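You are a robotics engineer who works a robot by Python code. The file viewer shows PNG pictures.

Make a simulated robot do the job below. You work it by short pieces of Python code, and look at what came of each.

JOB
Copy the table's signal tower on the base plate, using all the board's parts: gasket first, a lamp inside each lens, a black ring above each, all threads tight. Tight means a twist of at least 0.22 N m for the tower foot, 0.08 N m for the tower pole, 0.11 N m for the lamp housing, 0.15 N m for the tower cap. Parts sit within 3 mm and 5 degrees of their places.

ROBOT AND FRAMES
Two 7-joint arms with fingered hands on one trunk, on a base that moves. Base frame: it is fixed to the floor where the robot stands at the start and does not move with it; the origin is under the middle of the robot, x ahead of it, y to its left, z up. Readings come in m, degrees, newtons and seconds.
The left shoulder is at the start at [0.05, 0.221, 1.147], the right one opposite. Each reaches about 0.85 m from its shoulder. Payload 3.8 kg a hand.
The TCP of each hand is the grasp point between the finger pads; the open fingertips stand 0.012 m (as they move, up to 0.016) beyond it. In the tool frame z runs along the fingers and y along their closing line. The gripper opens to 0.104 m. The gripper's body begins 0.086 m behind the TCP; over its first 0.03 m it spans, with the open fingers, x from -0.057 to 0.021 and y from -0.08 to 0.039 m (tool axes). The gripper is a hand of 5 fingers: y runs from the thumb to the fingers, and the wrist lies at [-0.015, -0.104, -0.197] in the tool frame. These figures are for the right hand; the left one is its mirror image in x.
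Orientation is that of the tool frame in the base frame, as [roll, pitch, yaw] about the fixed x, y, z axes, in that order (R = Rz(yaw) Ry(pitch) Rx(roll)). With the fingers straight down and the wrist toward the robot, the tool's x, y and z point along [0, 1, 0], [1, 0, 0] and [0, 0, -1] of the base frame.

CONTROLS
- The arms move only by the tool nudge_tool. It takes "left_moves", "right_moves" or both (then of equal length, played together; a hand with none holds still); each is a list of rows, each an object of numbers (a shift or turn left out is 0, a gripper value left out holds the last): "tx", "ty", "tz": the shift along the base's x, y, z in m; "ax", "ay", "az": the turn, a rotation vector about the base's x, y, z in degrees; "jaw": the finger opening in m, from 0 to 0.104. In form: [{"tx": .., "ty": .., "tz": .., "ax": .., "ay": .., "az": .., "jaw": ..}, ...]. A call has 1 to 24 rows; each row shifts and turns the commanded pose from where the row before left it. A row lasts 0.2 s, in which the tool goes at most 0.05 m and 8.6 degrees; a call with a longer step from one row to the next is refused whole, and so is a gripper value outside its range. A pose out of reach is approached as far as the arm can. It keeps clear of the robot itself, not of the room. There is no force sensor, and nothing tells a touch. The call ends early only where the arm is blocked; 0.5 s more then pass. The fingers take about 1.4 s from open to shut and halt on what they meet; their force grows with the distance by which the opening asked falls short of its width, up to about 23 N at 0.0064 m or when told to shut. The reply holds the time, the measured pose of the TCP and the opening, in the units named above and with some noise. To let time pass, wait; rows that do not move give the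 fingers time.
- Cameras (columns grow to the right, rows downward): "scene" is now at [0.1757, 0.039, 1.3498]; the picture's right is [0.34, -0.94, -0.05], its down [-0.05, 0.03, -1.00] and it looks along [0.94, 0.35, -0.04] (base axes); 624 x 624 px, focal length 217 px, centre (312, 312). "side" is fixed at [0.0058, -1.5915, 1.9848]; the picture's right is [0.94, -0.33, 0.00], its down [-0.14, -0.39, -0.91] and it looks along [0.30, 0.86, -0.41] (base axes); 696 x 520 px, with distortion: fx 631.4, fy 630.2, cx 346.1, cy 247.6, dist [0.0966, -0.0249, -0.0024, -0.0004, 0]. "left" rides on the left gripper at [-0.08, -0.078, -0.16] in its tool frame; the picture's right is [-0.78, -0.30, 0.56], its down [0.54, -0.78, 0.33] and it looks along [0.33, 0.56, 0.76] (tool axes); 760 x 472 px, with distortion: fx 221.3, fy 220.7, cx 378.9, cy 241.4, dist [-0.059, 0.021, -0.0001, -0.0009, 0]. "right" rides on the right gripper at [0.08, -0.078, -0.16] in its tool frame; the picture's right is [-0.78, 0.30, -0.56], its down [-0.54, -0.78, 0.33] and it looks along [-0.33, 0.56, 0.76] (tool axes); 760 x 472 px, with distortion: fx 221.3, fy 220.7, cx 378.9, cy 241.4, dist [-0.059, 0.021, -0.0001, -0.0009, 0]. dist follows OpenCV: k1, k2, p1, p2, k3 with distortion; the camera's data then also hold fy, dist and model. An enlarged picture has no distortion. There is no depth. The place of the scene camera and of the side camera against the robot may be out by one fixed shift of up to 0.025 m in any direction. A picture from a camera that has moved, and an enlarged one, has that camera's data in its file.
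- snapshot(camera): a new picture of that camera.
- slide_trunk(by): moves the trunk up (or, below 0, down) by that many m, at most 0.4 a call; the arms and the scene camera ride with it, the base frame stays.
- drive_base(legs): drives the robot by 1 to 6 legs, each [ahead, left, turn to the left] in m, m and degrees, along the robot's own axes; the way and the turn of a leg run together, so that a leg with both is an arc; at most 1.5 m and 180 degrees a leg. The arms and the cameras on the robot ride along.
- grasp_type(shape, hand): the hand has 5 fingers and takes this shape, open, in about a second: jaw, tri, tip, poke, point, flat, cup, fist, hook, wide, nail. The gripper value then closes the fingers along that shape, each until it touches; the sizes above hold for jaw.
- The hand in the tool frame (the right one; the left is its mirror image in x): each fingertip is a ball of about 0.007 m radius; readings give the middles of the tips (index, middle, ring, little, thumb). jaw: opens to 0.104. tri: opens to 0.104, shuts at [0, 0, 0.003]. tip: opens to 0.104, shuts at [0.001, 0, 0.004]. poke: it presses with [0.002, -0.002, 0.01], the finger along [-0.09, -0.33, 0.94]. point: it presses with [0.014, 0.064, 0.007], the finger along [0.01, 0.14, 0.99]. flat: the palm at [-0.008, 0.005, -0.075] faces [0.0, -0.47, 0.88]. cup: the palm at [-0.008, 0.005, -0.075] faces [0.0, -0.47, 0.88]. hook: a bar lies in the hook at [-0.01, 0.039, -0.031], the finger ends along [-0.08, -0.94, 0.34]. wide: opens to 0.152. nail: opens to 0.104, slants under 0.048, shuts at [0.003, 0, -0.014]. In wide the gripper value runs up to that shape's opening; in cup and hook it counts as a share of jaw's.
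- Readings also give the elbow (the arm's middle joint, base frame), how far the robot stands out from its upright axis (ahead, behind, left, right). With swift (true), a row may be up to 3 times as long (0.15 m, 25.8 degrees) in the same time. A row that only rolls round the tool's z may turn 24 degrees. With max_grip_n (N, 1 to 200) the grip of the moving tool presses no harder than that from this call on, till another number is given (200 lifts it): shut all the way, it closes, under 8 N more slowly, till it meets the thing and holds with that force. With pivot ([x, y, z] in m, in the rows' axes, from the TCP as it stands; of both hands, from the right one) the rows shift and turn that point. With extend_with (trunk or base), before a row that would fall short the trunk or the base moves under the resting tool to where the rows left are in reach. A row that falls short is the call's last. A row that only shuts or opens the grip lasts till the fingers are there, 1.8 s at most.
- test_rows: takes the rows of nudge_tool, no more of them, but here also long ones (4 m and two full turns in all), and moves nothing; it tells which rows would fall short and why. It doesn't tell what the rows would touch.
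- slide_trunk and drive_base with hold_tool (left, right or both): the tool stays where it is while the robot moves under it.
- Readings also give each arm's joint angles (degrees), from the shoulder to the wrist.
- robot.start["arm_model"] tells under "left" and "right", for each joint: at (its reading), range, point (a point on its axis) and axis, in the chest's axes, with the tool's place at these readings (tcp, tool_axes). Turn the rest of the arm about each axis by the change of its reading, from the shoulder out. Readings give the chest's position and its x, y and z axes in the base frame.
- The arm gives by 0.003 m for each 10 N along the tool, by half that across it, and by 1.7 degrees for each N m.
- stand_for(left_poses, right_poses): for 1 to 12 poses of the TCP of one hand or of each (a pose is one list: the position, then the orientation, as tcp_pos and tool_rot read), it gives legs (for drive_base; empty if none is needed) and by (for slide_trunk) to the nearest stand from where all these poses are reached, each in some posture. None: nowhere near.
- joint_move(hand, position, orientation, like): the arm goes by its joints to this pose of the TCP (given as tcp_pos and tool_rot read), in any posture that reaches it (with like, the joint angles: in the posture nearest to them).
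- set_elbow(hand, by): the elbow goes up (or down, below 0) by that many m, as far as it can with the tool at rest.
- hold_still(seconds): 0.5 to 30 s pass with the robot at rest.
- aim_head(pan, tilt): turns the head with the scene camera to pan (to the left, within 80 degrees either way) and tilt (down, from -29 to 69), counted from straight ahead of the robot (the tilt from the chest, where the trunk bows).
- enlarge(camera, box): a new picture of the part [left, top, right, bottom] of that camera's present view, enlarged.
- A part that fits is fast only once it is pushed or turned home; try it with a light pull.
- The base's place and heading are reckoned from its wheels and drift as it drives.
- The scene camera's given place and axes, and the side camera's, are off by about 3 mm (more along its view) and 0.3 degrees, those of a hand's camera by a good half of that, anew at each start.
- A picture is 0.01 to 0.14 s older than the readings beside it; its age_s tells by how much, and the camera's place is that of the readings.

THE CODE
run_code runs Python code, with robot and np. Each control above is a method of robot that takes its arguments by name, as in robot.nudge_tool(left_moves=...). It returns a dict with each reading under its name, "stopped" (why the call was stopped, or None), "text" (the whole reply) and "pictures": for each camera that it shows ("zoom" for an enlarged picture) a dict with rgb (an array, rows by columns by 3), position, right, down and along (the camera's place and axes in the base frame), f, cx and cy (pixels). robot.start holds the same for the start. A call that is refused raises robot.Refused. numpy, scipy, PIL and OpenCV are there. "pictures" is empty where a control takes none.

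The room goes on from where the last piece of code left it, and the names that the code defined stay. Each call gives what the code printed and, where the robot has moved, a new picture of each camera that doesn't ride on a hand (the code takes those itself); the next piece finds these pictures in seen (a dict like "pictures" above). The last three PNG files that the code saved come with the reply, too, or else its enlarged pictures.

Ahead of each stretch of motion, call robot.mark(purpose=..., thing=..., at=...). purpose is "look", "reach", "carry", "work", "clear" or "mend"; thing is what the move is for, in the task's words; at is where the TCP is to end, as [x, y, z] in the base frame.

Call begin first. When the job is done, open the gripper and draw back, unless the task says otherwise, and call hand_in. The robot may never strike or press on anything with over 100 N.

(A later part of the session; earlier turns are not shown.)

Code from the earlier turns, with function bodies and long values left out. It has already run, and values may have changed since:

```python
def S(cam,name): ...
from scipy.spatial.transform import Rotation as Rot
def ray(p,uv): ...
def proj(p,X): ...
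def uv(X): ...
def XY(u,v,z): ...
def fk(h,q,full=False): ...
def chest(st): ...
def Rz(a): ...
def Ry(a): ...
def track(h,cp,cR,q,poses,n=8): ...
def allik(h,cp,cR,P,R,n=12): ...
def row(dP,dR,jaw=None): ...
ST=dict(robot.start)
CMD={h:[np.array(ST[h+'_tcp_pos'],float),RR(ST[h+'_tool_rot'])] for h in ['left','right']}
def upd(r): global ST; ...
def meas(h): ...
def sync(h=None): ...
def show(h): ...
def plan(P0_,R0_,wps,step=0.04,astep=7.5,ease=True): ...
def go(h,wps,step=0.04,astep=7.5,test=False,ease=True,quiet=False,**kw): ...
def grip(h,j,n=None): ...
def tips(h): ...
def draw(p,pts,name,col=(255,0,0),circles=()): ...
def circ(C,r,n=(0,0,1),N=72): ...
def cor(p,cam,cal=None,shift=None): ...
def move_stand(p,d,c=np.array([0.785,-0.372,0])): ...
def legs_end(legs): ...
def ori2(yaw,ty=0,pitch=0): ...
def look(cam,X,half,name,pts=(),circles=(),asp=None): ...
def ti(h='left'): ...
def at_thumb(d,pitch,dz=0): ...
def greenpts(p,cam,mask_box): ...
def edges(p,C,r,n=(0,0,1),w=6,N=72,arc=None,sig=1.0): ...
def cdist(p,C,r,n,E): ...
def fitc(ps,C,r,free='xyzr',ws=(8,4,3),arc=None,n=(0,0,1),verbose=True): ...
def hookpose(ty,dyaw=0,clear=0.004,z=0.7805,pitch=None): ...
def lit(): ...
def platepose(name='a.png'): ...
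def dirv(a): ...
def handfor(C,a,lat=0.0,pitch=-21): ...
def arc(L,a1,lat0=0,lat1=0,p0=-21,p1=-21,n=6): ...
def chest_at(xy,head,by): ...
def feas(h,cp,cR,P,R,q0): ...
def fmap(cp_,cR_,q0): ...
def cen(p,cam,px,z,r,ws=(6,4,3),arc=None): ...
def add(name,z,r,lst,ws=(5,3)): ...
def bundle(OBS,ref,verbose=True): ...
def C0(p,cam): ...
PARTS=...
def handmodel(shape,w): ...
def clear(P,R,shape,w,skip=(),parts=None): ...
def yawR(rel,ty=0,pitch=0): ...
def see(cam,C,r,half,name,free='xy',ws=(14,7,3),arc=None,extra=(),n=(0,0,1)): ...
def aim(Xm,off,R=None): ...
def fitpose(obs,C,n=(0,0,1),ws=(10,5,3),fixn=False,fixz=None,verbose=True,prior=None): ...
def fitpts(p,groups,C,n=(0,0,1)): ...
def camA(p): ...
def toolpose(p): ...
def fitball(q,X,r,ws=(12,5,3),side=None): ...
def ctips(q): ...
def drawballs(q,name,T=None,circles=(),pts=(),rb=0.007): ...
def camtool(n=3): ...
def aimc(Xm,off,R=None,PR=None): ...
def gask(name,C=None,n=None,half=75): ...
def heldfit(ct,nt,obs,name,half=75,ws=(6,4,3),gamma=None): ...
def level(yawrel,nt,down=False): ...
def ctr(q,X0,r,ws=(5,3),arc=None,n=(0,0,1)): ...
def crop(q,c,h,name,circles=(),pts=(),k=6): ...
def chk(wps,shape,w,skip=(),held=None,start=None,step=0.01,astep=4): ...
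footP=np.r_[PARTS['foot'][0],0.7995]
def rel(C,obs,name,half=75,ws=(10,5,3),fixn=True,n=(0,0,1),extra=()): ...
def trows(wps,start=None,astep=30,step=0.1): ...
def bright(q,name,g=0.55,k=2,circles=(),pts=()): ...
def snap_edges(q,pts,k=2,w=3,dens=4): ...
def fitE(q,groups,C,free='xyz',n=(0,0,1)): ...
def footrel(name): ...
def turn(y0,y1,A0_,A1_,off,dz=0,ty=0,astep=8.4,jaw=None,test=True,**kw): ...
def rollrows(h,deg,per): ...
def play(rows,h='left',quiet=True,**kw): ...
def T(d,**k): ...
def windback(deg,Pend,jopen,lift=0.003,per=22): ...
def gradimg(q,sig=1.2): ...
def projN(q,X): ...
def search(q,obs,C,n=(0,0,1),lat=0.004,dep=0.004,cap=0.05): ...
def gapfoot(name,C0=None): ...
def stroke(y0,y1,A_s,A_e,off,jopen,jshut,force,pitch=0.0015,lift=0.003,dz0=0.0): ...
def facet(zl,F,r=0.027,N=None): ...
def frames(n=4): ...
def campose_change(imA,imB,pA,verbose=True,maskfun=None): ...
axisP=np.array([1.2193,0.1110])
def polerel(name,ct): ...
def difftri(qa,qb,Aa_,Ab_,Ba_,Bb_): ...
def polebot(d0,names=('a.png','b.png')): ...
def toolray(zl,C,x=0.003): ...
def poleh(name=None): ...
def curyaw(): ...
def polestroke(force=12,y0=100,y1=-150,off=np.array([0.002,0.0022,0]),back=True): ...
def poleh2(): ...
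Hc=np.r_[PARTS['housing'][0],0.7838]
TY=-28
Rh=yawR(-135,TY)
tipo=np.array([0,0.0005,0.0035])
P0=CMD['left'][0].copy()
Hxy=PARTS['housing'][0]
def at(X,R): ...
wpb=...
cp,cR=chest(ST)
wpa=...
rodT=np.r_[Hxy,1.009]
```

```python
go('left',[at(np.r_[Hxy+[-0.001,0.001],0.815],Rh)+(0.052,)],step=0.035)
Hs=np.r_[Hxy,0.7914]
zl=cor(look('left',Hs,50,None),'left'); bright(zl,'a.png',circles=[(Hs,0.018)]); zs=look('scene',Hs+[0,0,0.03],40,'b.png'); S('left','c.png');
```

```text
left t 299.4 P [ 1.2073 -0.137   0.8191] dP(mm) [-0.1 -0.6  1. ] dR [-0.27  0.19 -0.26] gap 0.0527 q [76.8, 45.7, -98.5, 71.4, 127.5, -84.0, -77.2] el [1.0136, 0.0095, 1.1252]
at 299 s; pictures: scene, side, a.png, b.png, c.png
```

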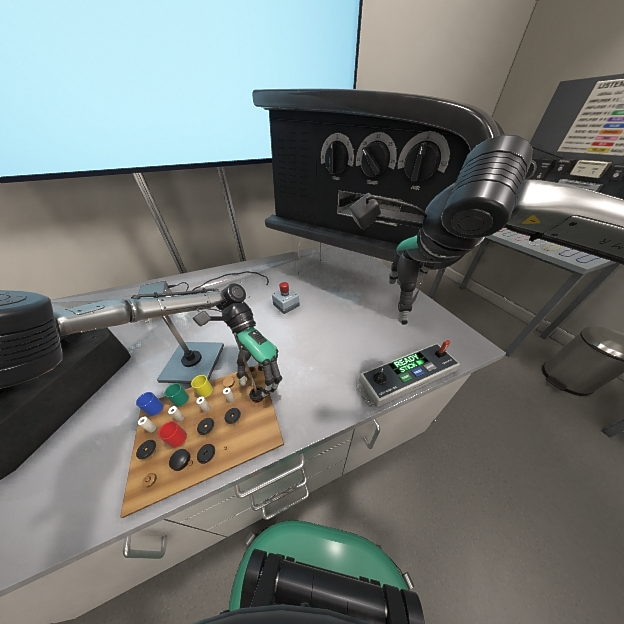

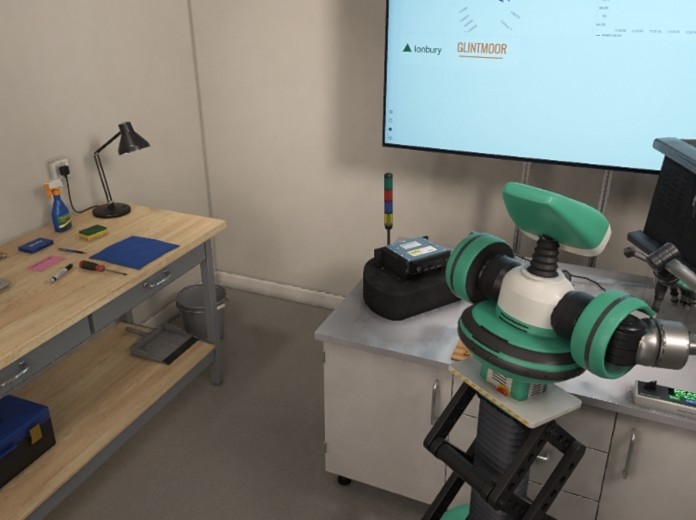

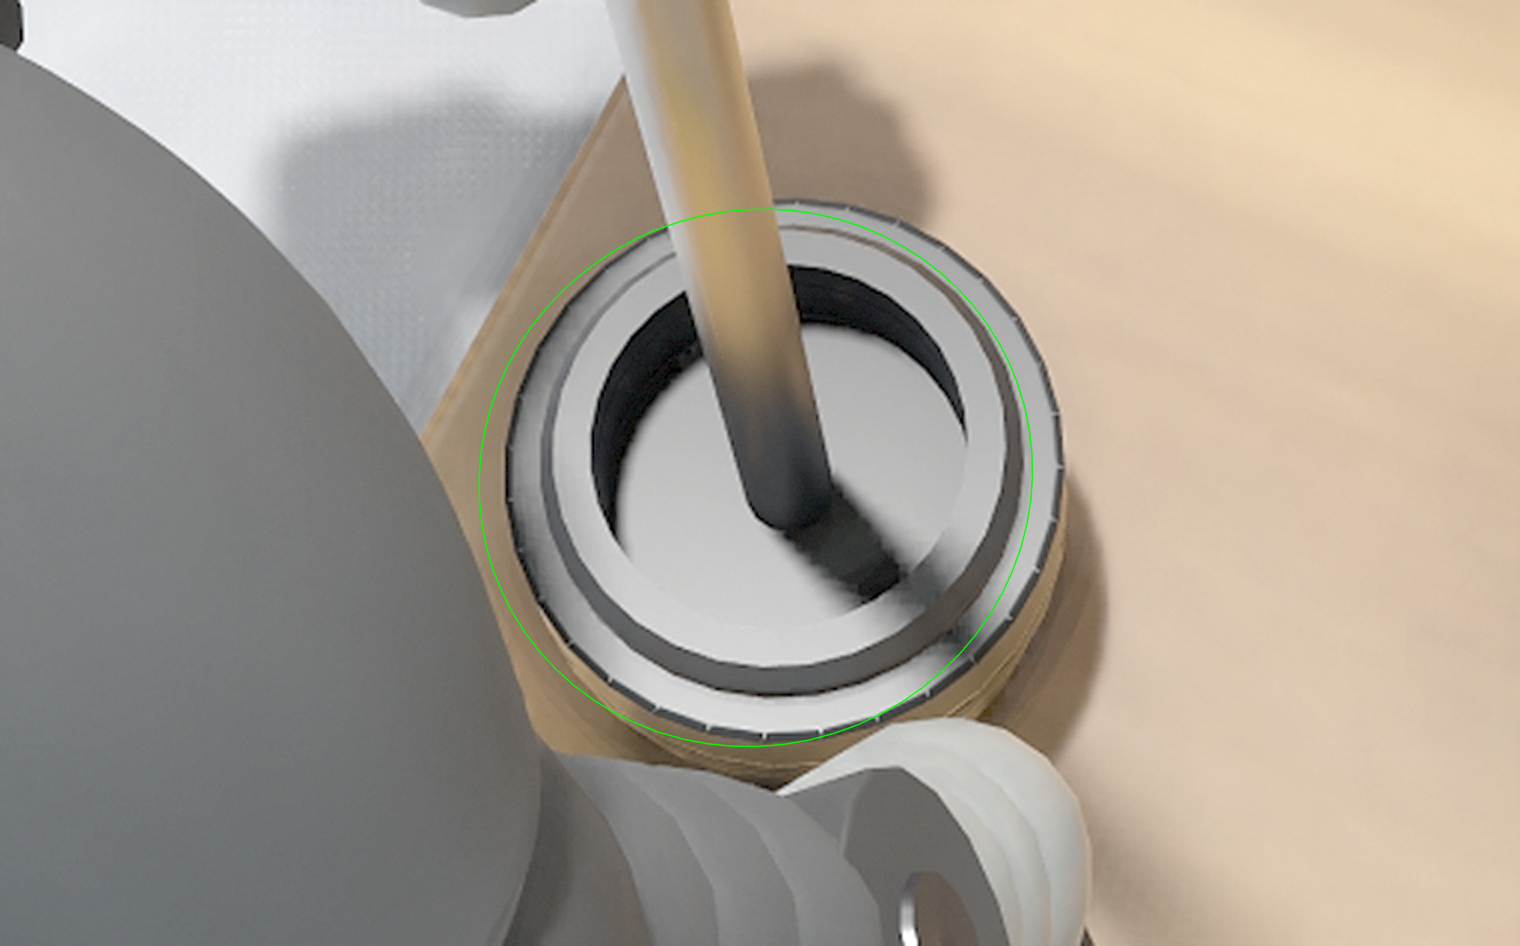

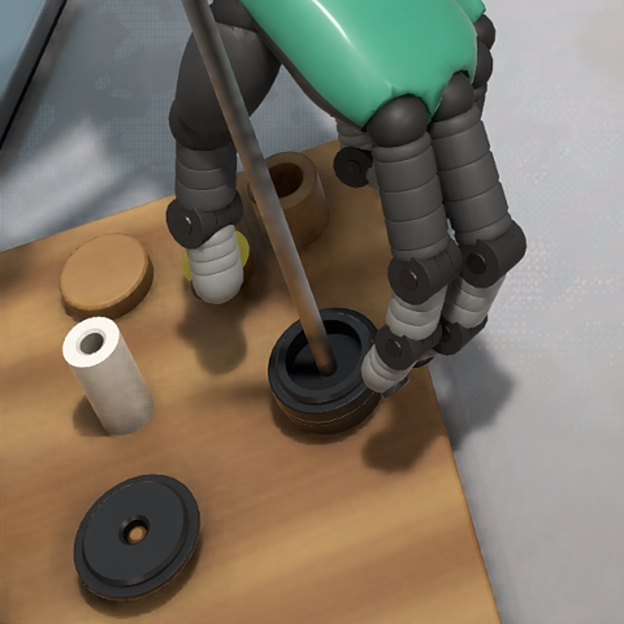

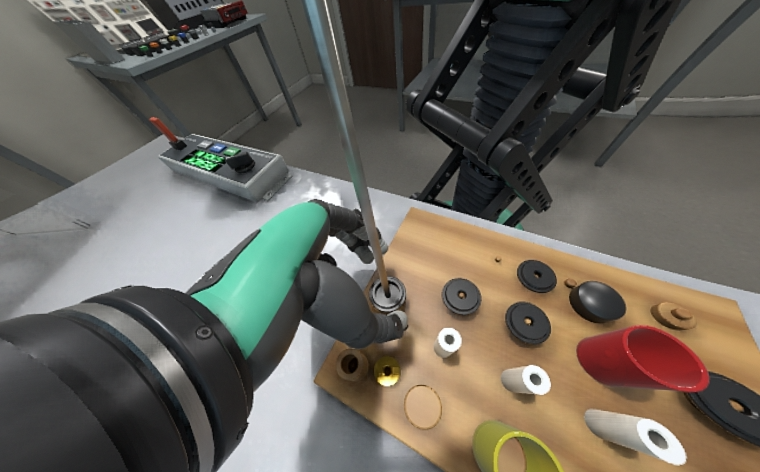

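```python
qs=cor(zs,'scene')
obsH=[(0.018,-0.0005,None),(0.0146,0.003,None),(0.012,0.003,None)]
Hl,s=search(zl,obsH,Hs,lat=0.005,dep=0.006); print(Hl,s)
for r,o in ((0.018,-0.0005),(0.0146,0.003),(0.012,0.003),(0.0155,0)): fitc(zl,Hl+[0,0,o],r,free='xyr',ws=(3,2))
Hsc,s=search(qs,obsH,Hs,lat=0.005,dep=0.0); print(Hsc,s)
Tc=ctips(zl); print(proj(qs,Tc[[0,1,4]]))
crop(qs,(330,360),130,'a.png',circles=[(Hsc,0.018),(Hsc-[0,0,0.0194],0.018),(Hsc+[0,0,0.003],0.012)]+[(t+Hsc-Hl,0.007,t-qs['position']) for t in Tc[[0,4]]],k=4)
```

```text
[ 1.2049 -0.1378  0.7918] 0.8794372542136127
fit [ 1.2048 -0.1379  0.7913  0.0182] uv [ 0.7088 -0.984 ] inl 60 / 65
fit [ 1.2048 -0.1378  0.7948  0.0145] uv [ 0.7089 -0.9839] inl 66 / 66
fit [ 1.2048 -0.1378  0.7948  0.0121] uv [ 0.7089 -0.9839] inl 64 / 65
fit [ 1.2048 -0.1379  0.7918  0.0156] uv [ 0.7089 -0.9839] inl 53 / 67
[ 1.2065 -0.1377  0.7914] 0.8733453168830918
[[381.229  380.8634]
 [418.11   349.9597]
 [220.8153 288.8891]]
at 299 s; pictures: a.png
```

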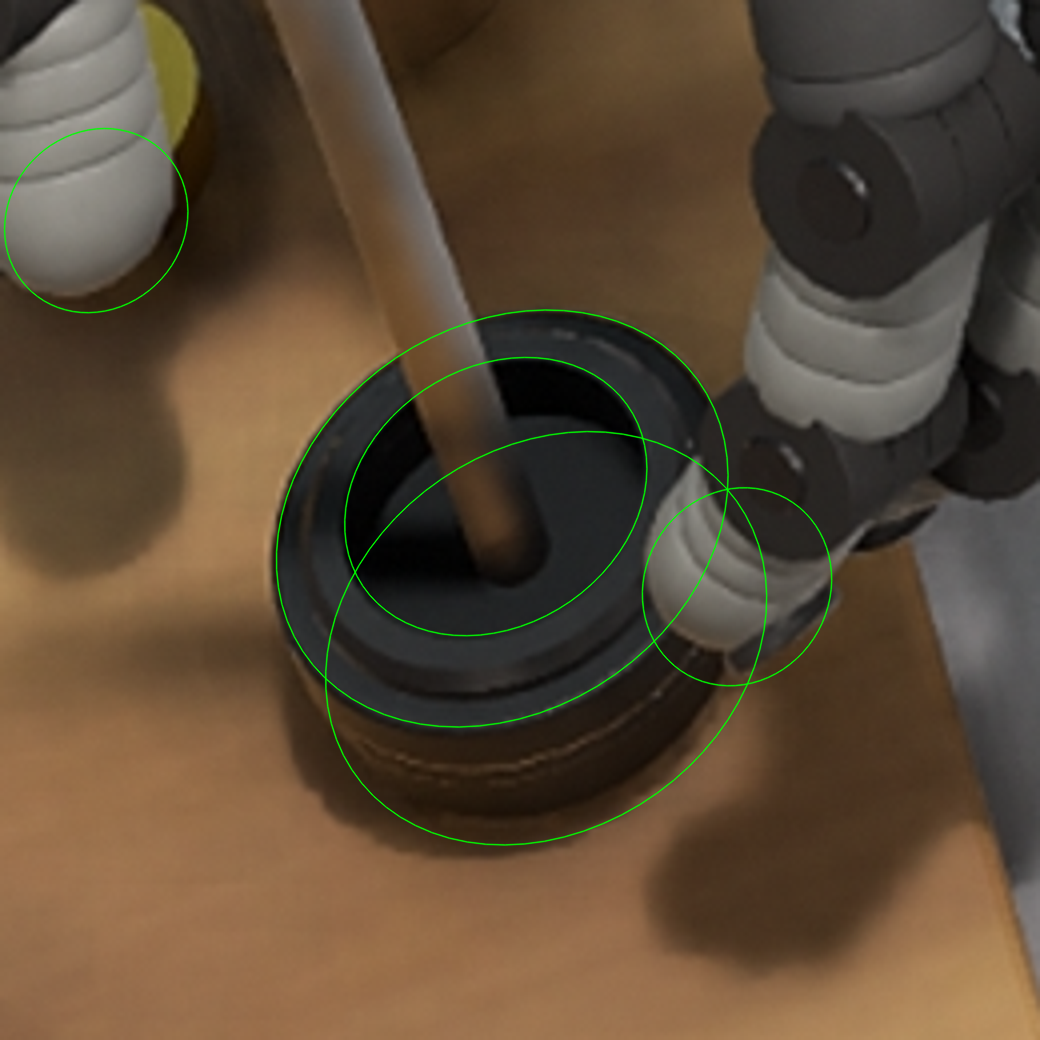

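```python
pr=S('right','a.png'); zr=look('right',Hs-[0,0,0.008],22,None); bright(cor(zr,'right'),'b.png',g=0.5)
z3=look('scene',Hs-[0,0,0.008],13,None); bright(cor(z3,'scene'),'c.png',g=0.45,k=1)
```

```text
at 299 s; pictures: a.png, b.png, c.png
```

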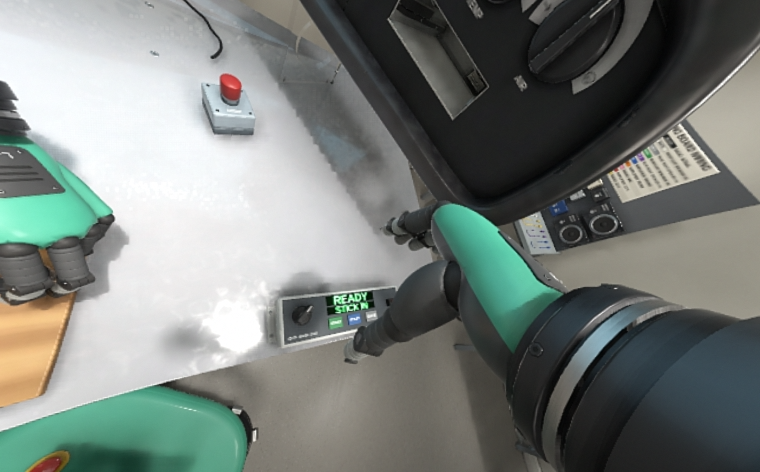

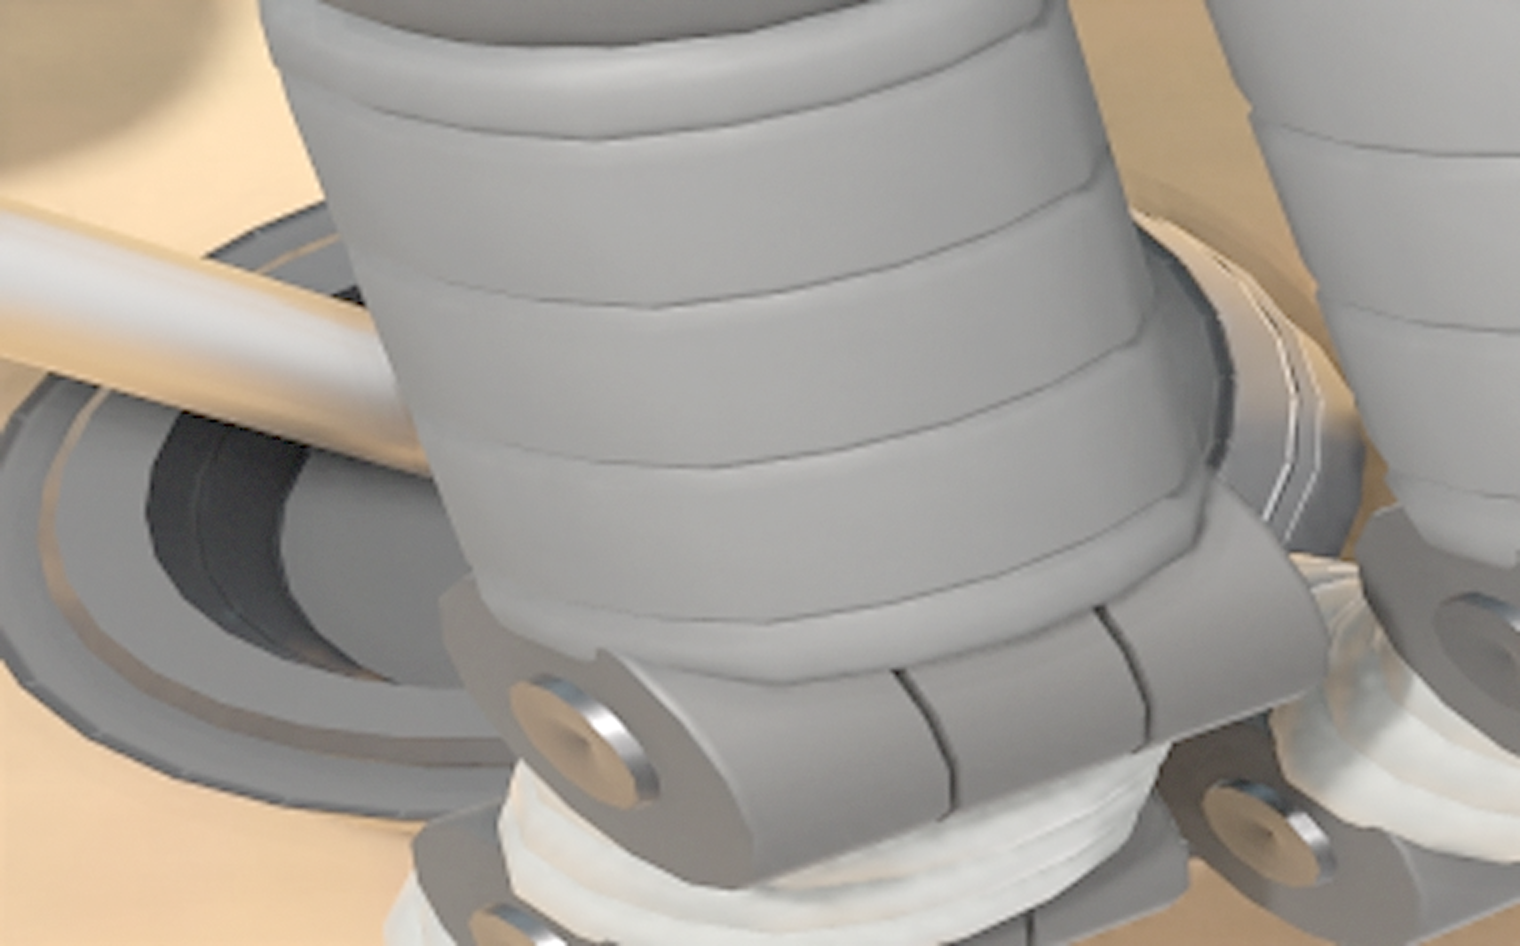

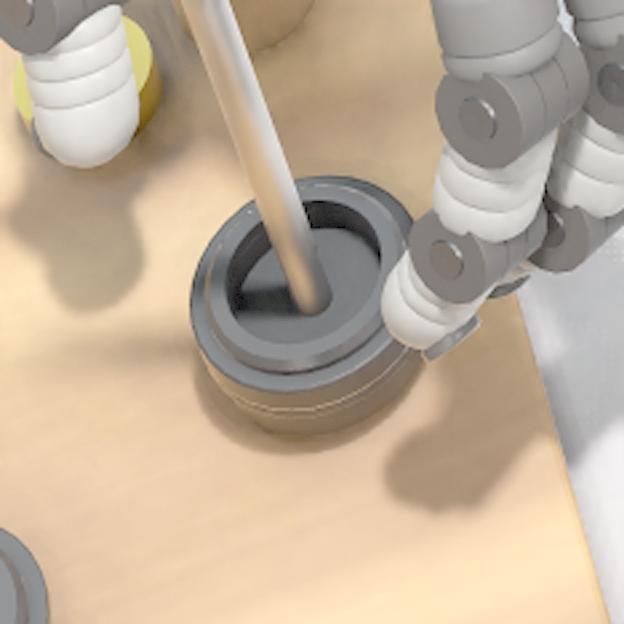

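```python
TY=-24; Rh=yawR(-135,TY); tipo=np.array([0,0.0006,0.0035])
Pg=aimc(Hl-[0,0,0.0078],tipo,Rh); print(Pg,clear(Pg,Rh,'tri',0.05,skip=('housing',)))
go('left',[(Pg+[0,0,0.012],Rh,0.05),(Pg,Rh,0.05)],step=0.008,ease=False)
obsH=[(0.0181,-0.0005,None),(0.0145,0.003,None),(0.0121,0.003,None),(0.0156,0,'near')]
def part(obs,C,name,half=50,n=(0,0,1),lat=0.004,dep=0.004,free=False,balls=(0,1,4),g=None):
    zl=cor(look('left',C,half,None),'left'); P_,R_=toolpose(zl)
    C,s=search(zl,obs,C,n=n,lat=lat,dep=dep)
    C,n=fitpose([(zl,r,o,a) for r,o,a in obs],C,n,ws=(3,2),fixn=not free,verbose=free)
    ct=R_.T@(C-P_); T_=ctips(zl)
    print('part',C,'score',round(s,2),'in tool',ct,'tips-part(mm)',((T_[list(balls)]-C)*1000).round(1).tolist())
    if name: drawballs(zl,name,T=T_[list(balls)],circles=[(C+o*np.array(n),r,n) for r,o,a in obs[:2]])
    return C,np.array(n),ct,zl
H2,n_,cth,zl=part(obsH,Hl,'a.png'); zs=look('scene',Hs,25,'b.png')
```

```text
[ 1.2079 -0.1352  0.7861] [(-0.2, 'board', 7), (13.9, 'brass', 16), (14.1, 'rod', 26)]
left t 300.8 P [ 1.2088 -0.1356  0.7872] dP(mm) [ 0.9 -0.4  1.1] dR [ 0.01 -0.2  -0.3 ] gap 0.0506 q [74.5, 46.0, -99.5, 71.4, 126.3, -78.1, -81.6] el [1.0077, 0.0103, 1.1132]
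part [ 1.2037 -0.1381  0.7932] score 0.91 in tool [-0.003   0.0006 -0.0038] tips-part(mm) [[-6.8, -31.8, -4.2], [8.6, -30.7, -11.8], [-0.7, 34.1, -6.8]]
at 301 s; pictures: scene, side, a.png, b.png
```

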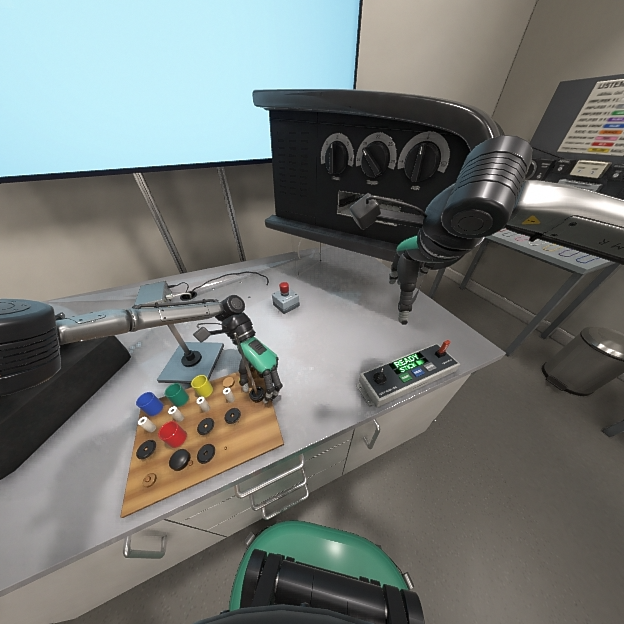

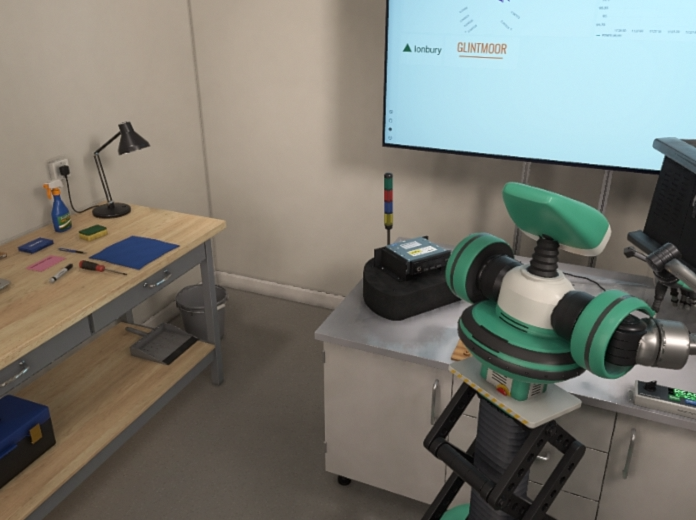

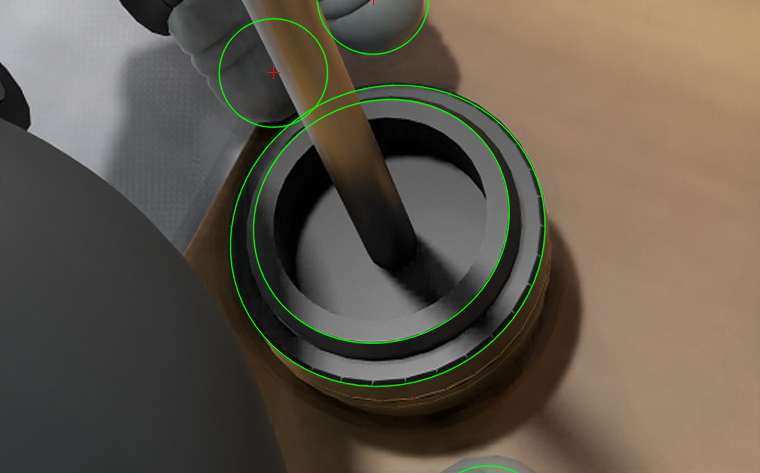

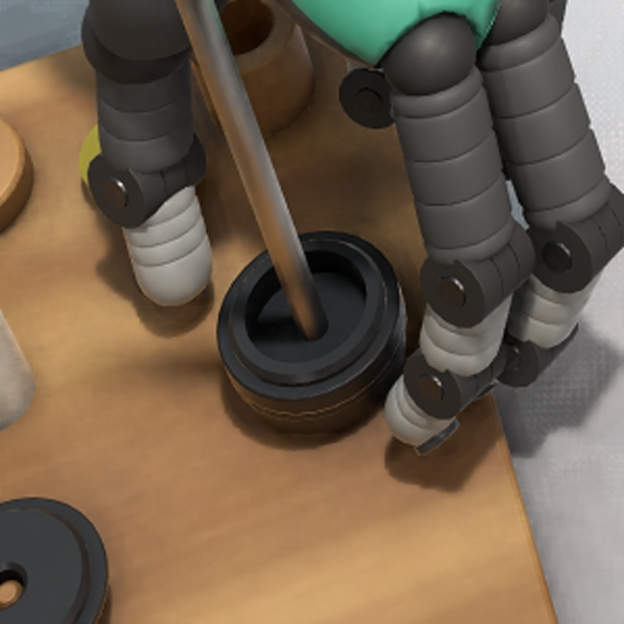

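```python
grip('left',0.024,12)
def roddir(name=None,C=None,n0=(0,0,1),L=(0.03,0.15)):
    """direction of the rod from its two outlines in the left and the scene camera"""
    planes=[]
    for cam,half in (('left',170),('scene',60)):
        q=cor(look(cam,C+np.array(n0)*np.mean(L),half,None),cam); gx,gy=gradimg(q,1.0); c=np.array(q['position']); H,W=gx.shape[:2]
        side=np.cross(C-c,n0); side/=np.linalg.norm(side); ss=np.linspace(*L,40); best=[]
        for a in np.radians(np.arange(-6,6.01,0.1)):
            for o in np.arange(-0.003,0.00301,0.00025):
                X=C+ss[:,None]*(np.array(n0)+np.tan(a)*side)+o*side; e=0
                for sg in (-1,1):
                    p=projN(q,X+sg*0.003*side); t=p[-1]-p[0]; nr=np.array([t[1],-t[0]])/np.linalg.norm(t); ok=(p[:,0]>1)&(p[:,0]<W-2)&(p[:,1]>1)&(p[:,1]<H-2)
                    ix=np.clip(p[:,0].astype(int),0,W-1); iy=np.clip(p[:,1].astype(int),0,H-1); e+=(np.tanh(np.linalg.norm(gx[iy,ix]*nr[0]+gy[iy,ix]*nr[1],axis=-1)/0.1)*ok).mean()
                best.append((e,a,o))
        e,a,o=max(best); dvec=np.array(n0)+np.tan(a)*side; N_=np.cross(C+o*side-c,dvec); planes.append(N_/np.linalg.norm(N_)); print(cam,'score',round(e/2,2),'lean',round(np.degrees(a),2),'off',round(o*1000,1))
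        if name: draw(q,[],name[len(planes)-1],circles=[(C+s*dvec+o*side,0.003,dvec) for s in np.linspace(*L,5)])
    n=np.cross(*planes); n/=np.linalg.norm(n)*np.sign(n[2]); print('rod tilt x,y (deg)',np.degrees(n[:2]).round(2),'plane angle',np.degrees(np.arccos(abs(planes[0]@planes[1]))).round()); return n
H3,n_,cth,zl=part(obsH,H2,'a.png',free=True)
PARTS.pop('housing'); PARTS.pop('rod')
robot.mark(purpose='carry',thing='lamp housing',at=[1.2195,0.111,0.97])
P0=CMD['left'][0].copy(); go('left',[(P0+[0,0,0.012],Rh),(P0+[0,0,0.035],Rh)],step=0.01,ease=False)
P_,R_=camtool(1); H4,n_,cth,zl=part(obsH,P_+R_@cth,'a.png',free=True); n=roddir(('b.png','c.png'),H4)
```

```text
left t 301.9 P [ 1.2088 -0.1356  0.7868] dP(mm) [ 0.9 -0.4  0.7] dR [ 0.01 -0.2  -0.3 ] gap 0.0333 q [74.4, 45.9, -99.5, 71.3, 126.3, -78.1, -81.6] el [1.0076, 0.0085, 1.1147]
tips [[-0.008, 0.0223, 0.0034], [0.0092, 0.0222, 0.0032], [0.026, -0.0069, -0.0603], [0.036, -0.0068, -0.0664], [0.0, -0.0213, 0.0024]]
pose [ 1.2029 -0.138   0.7946] tilt(deg) x,y [-3.3  1.1] inl 209 / 232
part [ 1.2029 -0.138   0.7946] score 0.85 in tool [-0.0046  0.0005 -0.005 ] tips-part(mm) [[-5.7, -22.1, -6.3], [10.1, -21.4, -13.1], [0.3, 21.8, -8.7]]
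left t 303.2 P [ 1.2079 -0.1363  0.8227] dP(mm) [-0.  -1.1  1.6] dR [-0.08 -0.3  -0.16] gap 0.0319 q [79.0, 49.4, -100.2, 77.1, 127.2, -79.5, -78.1] el [1.0025, 0.0193, 1.1335]
pose [ 1.2009 -0.1378  0.826 ] tilt(deg) x,y [-3.7  1. ] inl 142 / 194
part [ 1.2009 -0.1378  0.826 ] score 0.7 in tool [-0.0033  0.0016  0.0001] tips-part(mm) [[-5.0, -21.8, -1.2], [11.0, -20.1, -7.8], [1.1, 23.0, -3.4]]
left score 0.45 lean -3.1 off 0.5
scene score 0.52 lean -6.0 off -3.0
rod tilt x,y (deg) [ 0.12 13.21] plane angle 40.0
at 303 s; pictures: scene, side, a.png, b.png, c.png
```

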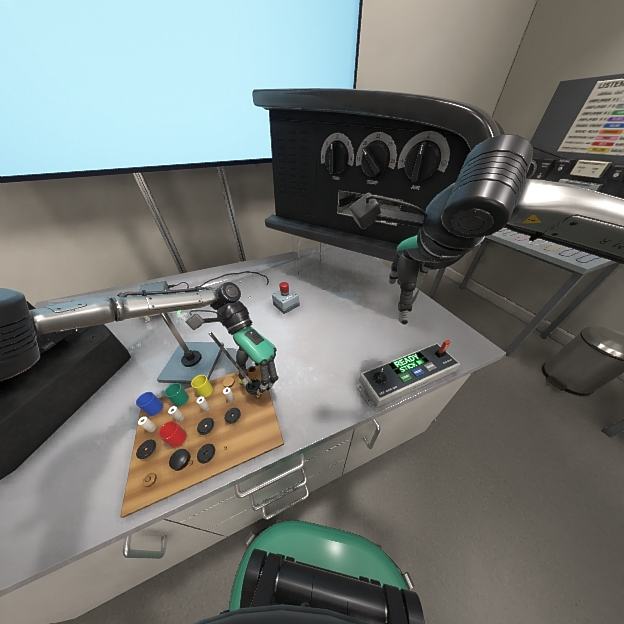

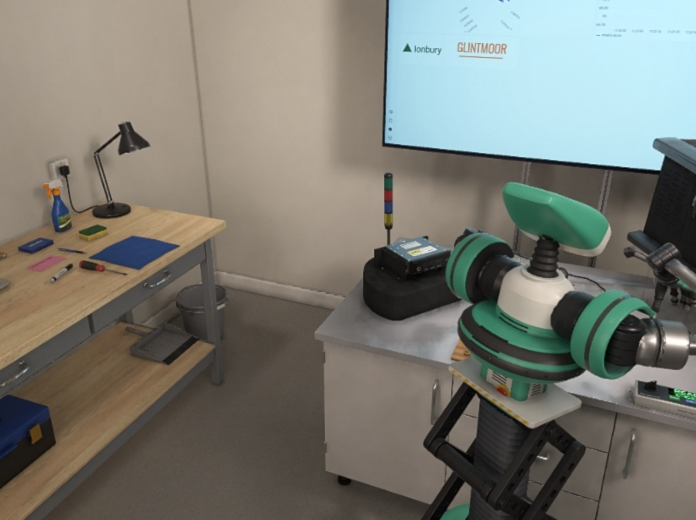

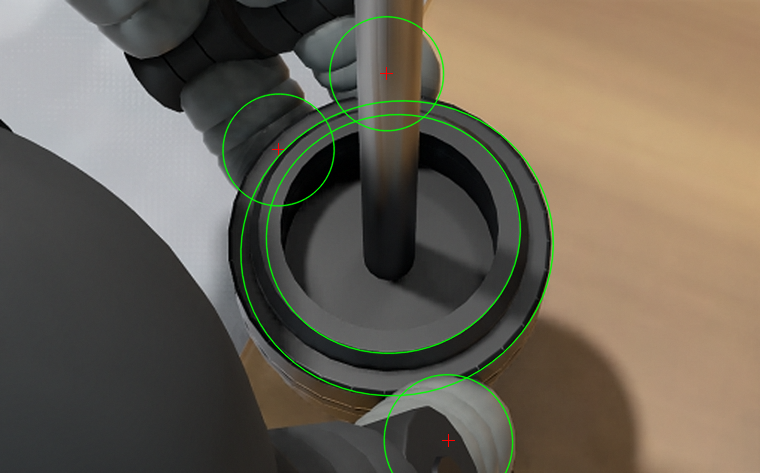

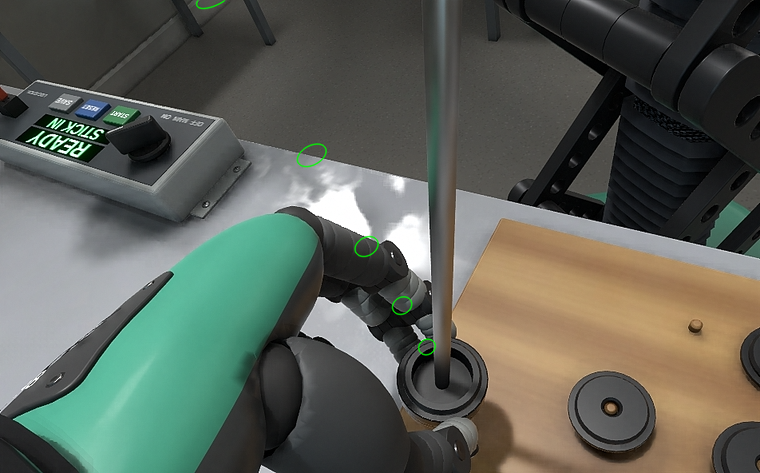

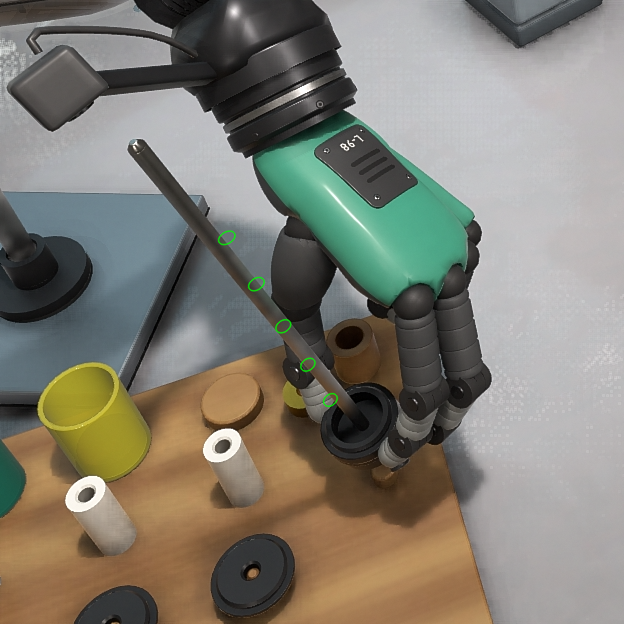

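```python
ql=cor(look('left',H4+[0,0,0.09],170,'b.png'),'left'); qs=cor(look('scene',H4+[0,0,0.09],60,'c.png'),'scene')
zl=cor(look('left',H4,50,'a.png'),'left'); print(robot.snapshot(camera='left')['text'][:200])
```

```text
taken
at 303 s; pictures: b.png, c.png, a.png
```

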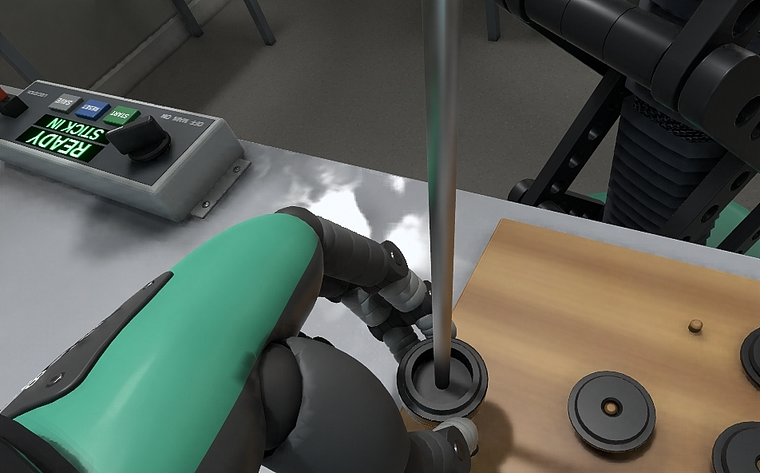

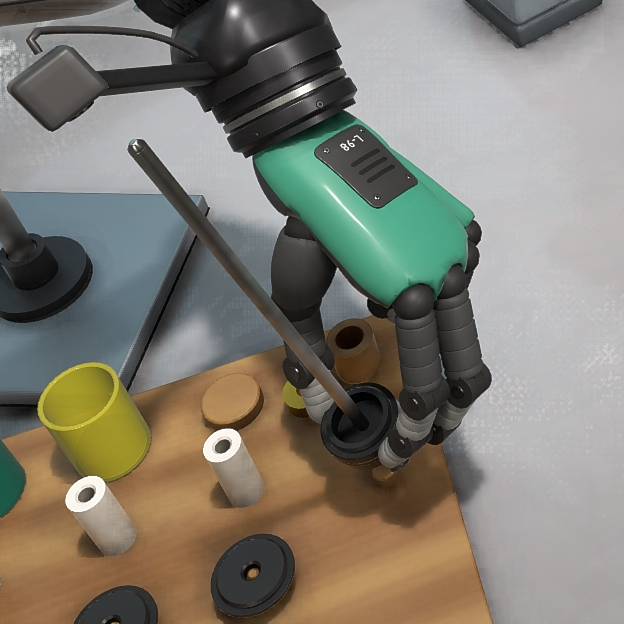

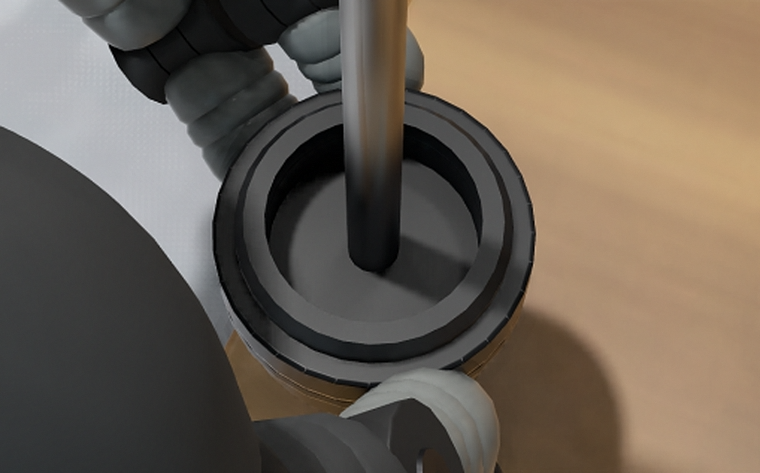

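```python
def rodfit(ql,qs,zl,pl,ps_top,ps_base,C0,n0):
    """axis from: two pixels on the rod's middle line in ql, tip and foot pixels in qs"""
    c=np.array(ql['position']); r1=ray(ql,pl[0]); r2=ray(ql,pl[1]); r1=r1[1] if isinstance(r1,tuple) else r1; r2=r2[1] if isinstance(r2,tuple) else r2
    Nl=np.cross(r1,r2); a=ray(qs,ps_top); b=ray(qs,ps_base); a=a[1] if isinstance(a,tuple) else a; b=b[1] if isinstance(b,tuple) else b
    n=np.cross(Nl,np.cross(a,b)); n/=np.linalg.norm(n)*np.sign(n[2]); return n
n=rodfit(ql,qs,zl,[(441,10),(442,380)],(136,146),(361,423),H4,None); print(n,np.degrees(np.arccos(n[2])))
C,s=search(zl,obsH,H4,n=n); print(C,s); C5,n5=fitpose([(zl,r,o,a) for r,o,a in obsH],C,n,ws=(3,2))
P_,R_=toolpose(zl); print('in tool',R_.T@(C-P_),R_.T@n, 'tool tilt of axis', np.degrees(np.arctan2(-(R_.T@n)[0],-(R_.T@n)[2])))
Tc=ctips(zl)[[0,1,4]]-C; print('tips along axis',(Tc@n*1000).round(1),'radial',(np.linalg.norm(Tc-np.outer(Tc@n,n),axis=1)*1000).round(1))
print(proj(qs,C+0.2176*n),proj(qs,C-0.005*n))
drawballs(zl,'a.png',T=Tc+C,circles=[(C+o*n,r,n) for r,o,a in obsH])
```

```text
[-0.171   0.0224  0.985 ] 9.929047286586108
[ 1.2011 -0.1361  0.8306] 0.908384327667006
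pose [ 1.2011 -0.1362  0.8305] tilt(deg) x,y [-9.4  1.9] inl 215 / 231
in tool [-0.0049  0.     -0.0042] [-0.5547 -0.0287 -0.8316] tool tilt of axis 33.70594003790574
tips along axis [ -5.4 -14.6  -7.6] radial [24.1 23.  21.6]
[129.451  151.6805] [355.8743 426.0221]
at 303 s; pictures: a.png
```

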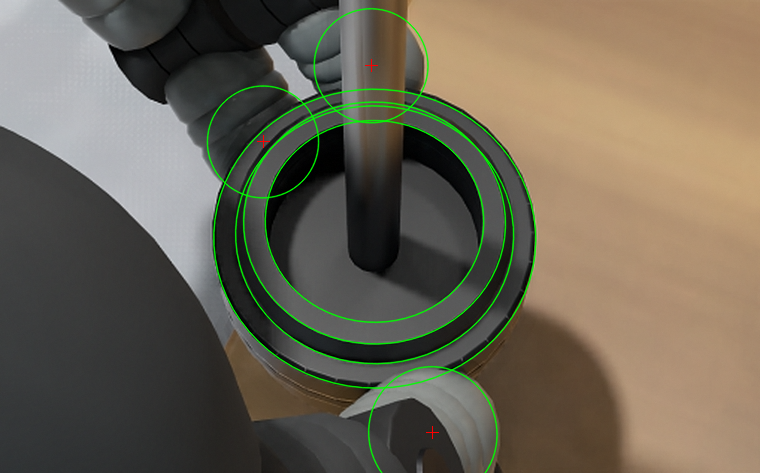

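```python
cth=R_.T@(C-P_); nth=R_.T@n; C_prev=C.copy()
def upright(R,nt,lean=np.array([0,0,1.])):
    v=R@nt; ax=np.cross(v,lean); s=np.linalg.norm(ax); return Rot.from_rotvec(ax/max(s,1e-12)*np.arctan2(s,v@lean)).as_matrix()@R
Pc,Rc=CMD['left']; Ru=upright(Rc,nth)
go('left',[(Pc+Rc@cth-Ru@cth+[0.003,-0.001,0],Ru)],astep=4,ease=False)
def hpose(name=None):
    global cth,nth
    P_,R_=camtool(1); zl=cor(look('left',P_+R_@cth,50,None),'left'); P_,R_=toolpose(zl)
    C,s=search(zl,obsH,P_+R_@cth,n=R_@nth,lat=0.003,dep=0.002); C,n=fitpose([(zl,r,o,a) for r,o,a in obsH],C,R_@nth,ws=(4,3,2),verbose=False)
    ct=R_.T@(C-P_); nt=R_.T@n; print('t',ST['time'],'C',C,'tilt',np.degrees(n[:2]).round(1),'in tool',ct,'axis',np.degrees(np.arctan2(-nt[0],-nt[2])).round(2),np.degrees(nt[1]).round(2),round(s,2))
    if name: drawballs(zl,name,T=ctips(zl)[[0,1,4]],circles=[(C+o*n,r,n) for r,o,a in obsH[:3]])
    cth,nth=ct,nt; return C,n,zl
print('before',np.degrees(np.arctan2(-(R_.T@n5)[0],-(R_.T@n5)[2])))
C,n,zl=hpose('a.png'); pl1=S('left','b.png')
```

```text
left t 304.1 P [ 1.2101 -0.137   0.8228] dP(mm) [ 0.2 -0.9  2.1] dR [ 0.09  0.22 -0.23] gap 0.0319 q [78.2, 41.3, -101.0, 65.5, 129.2, -88.6, -74.8] el [1.0318, 0.0004, 1.1228]
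before 33.259949599263685
t 304.1 C [ 1.2053 -0.138   0.8307] tilt [1.3 1.1] in tool [-0.0047  0.0002 -0.0041] axis 32.73 -2.74 0.89
at 304 s; pictures: scene, side, a.png, b.png
```

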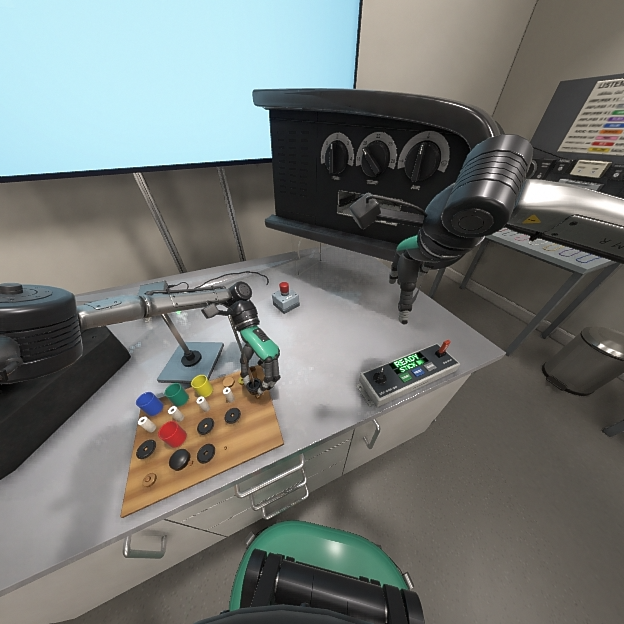

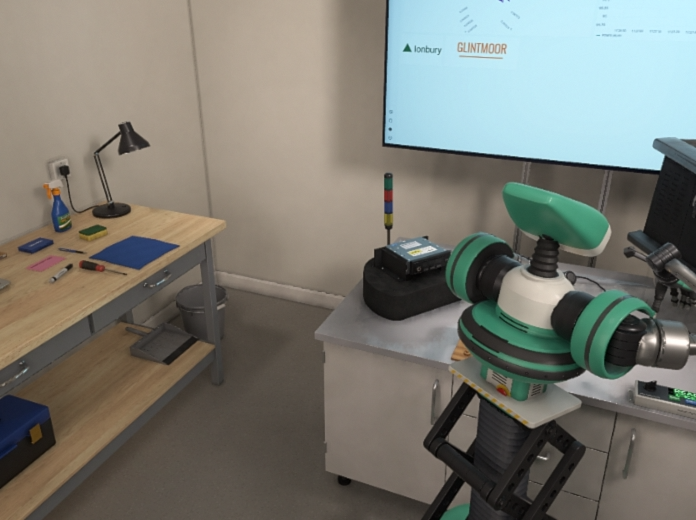

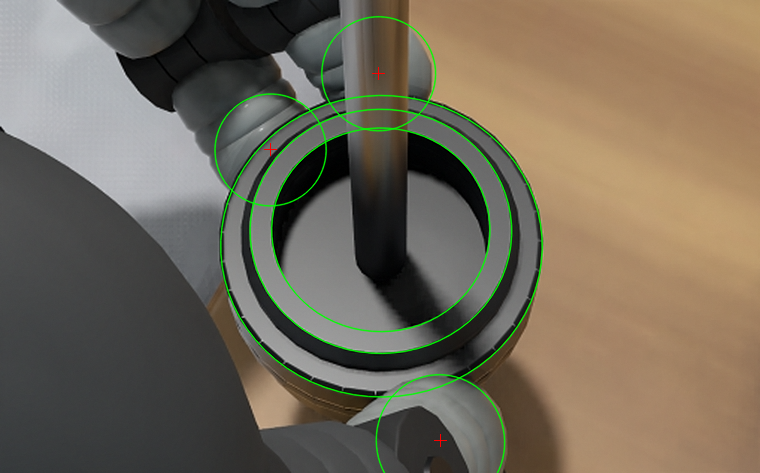

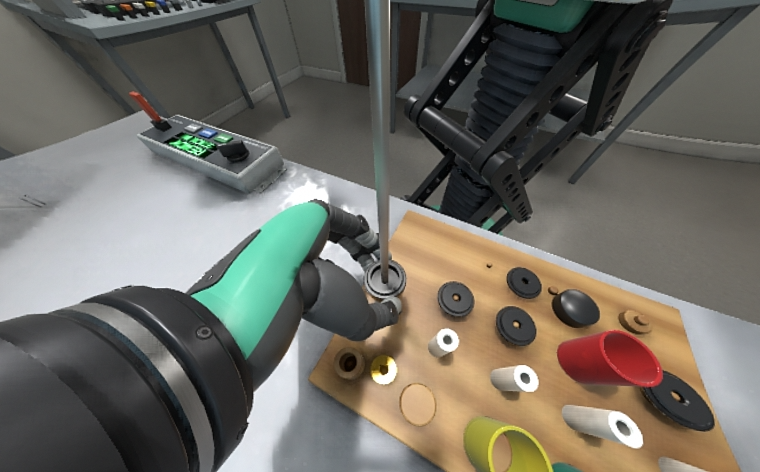

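```python
Ru=CMD['left'][1].copy(); y_u=-135
def RH(y): return Rz(y-y_u)@Ru
def hat(X,y): return (np.array(X)-RH(y)@cth,RH(y))
Tt=np.r_[axisP+[0.0005,-0.0003],0.965]
yI=-45; side=RH(yI)[:,0].copy(); side[2]=0; side/=np.linalg.norm(side)
Hov=Tt+0.028*side+[0,0,0.040]; print(uv(Hov))
wp=[hat(np.r_[Hxy,0.90],-133),hat(XY(0.76,-0.95,1.005),-115),hat(Hov+[0,0,0.012],-55),hat(Hov,yI)]
print(chk(wp,'tri',0.032,held=[(cth+[0.011,0,0.016],0.018)]))
print(trows(wp+[hat(Tt+[0,0,0.012],y) for y in (-45,0,40,70,40,0,-45,-75,-90,-100)])[:300])
```

```text
[ 0.9223 -0.8076  1.005 ]
[(20.8, 'held-tpole', -1, 0.98), (31.8, 'tpole', 7, 0.84), (33.7, 'L4', 14, 0.0), (41.1, 'held-L4', -1, 0.0), (42.7, 'board', 7, 0.0)]
left hand would fall short: row 14 (row 14: the arm is stretched; short by 0.001 m and 10.0 degrees; the last pose is in reach with the trunk moved by -0.05 m; with extend_with the robot looks for a place from which the rows are in reach)
left fingertips at the last pose, as now bent (base frame): [
at 304 s; pictures: scene, side
```

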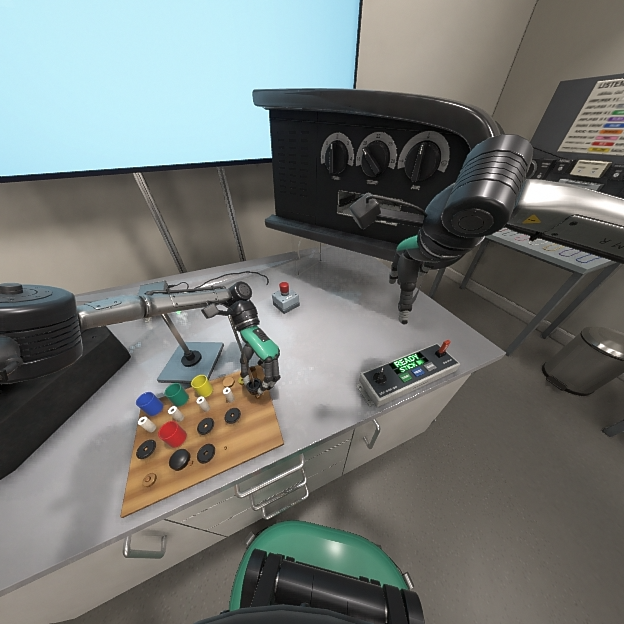

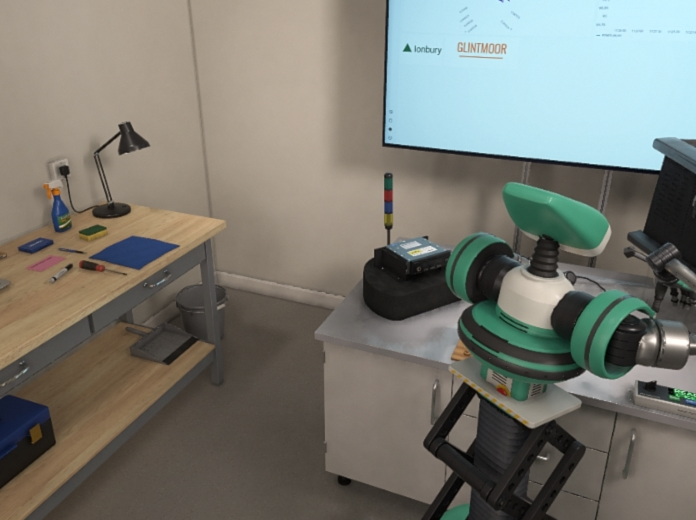

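```python
wp=[hat(np.r_[Hxy,0.90],-133),hat(XY(0.76,-0.95,1.012),-115),hat(Hov+[0,0,0.018],-55),hat(Hov,yI)]
go('left',wp[:1],step=0.025,quiet=True) if False else None
go('left',wp,step=0.028,astep=6.5)
C,n,zl=hpose('a.png'); zt=look('left',Tt+[0,0,0.01],70,'b.png',pts=[Tt]); zs=look('scene',Tt+[0,0,0.03],35,'c.png',pts=[Tt])
```

```text
left t 308.4 P [1.2182 0.1406 1.001 ] dP(mm) [0.6 0.3 2.1] dR [-0.22  0.09 -0.13] gap 0.0301 q [87.7, 82.5, -89.1, 66.9, 137.7, -68.1, -28.1] el [0.8485, 0.0628, 1.1927]
t 308.4 C [1.2182 0.1371 1.0065] tilt [-1.8  3.1] in tool [-0.0046  0.0001 -0.0039] axis 30.92 -3.34 0.91
at 308 s; pictures: scene, side, a.png, b.png, c.png
```

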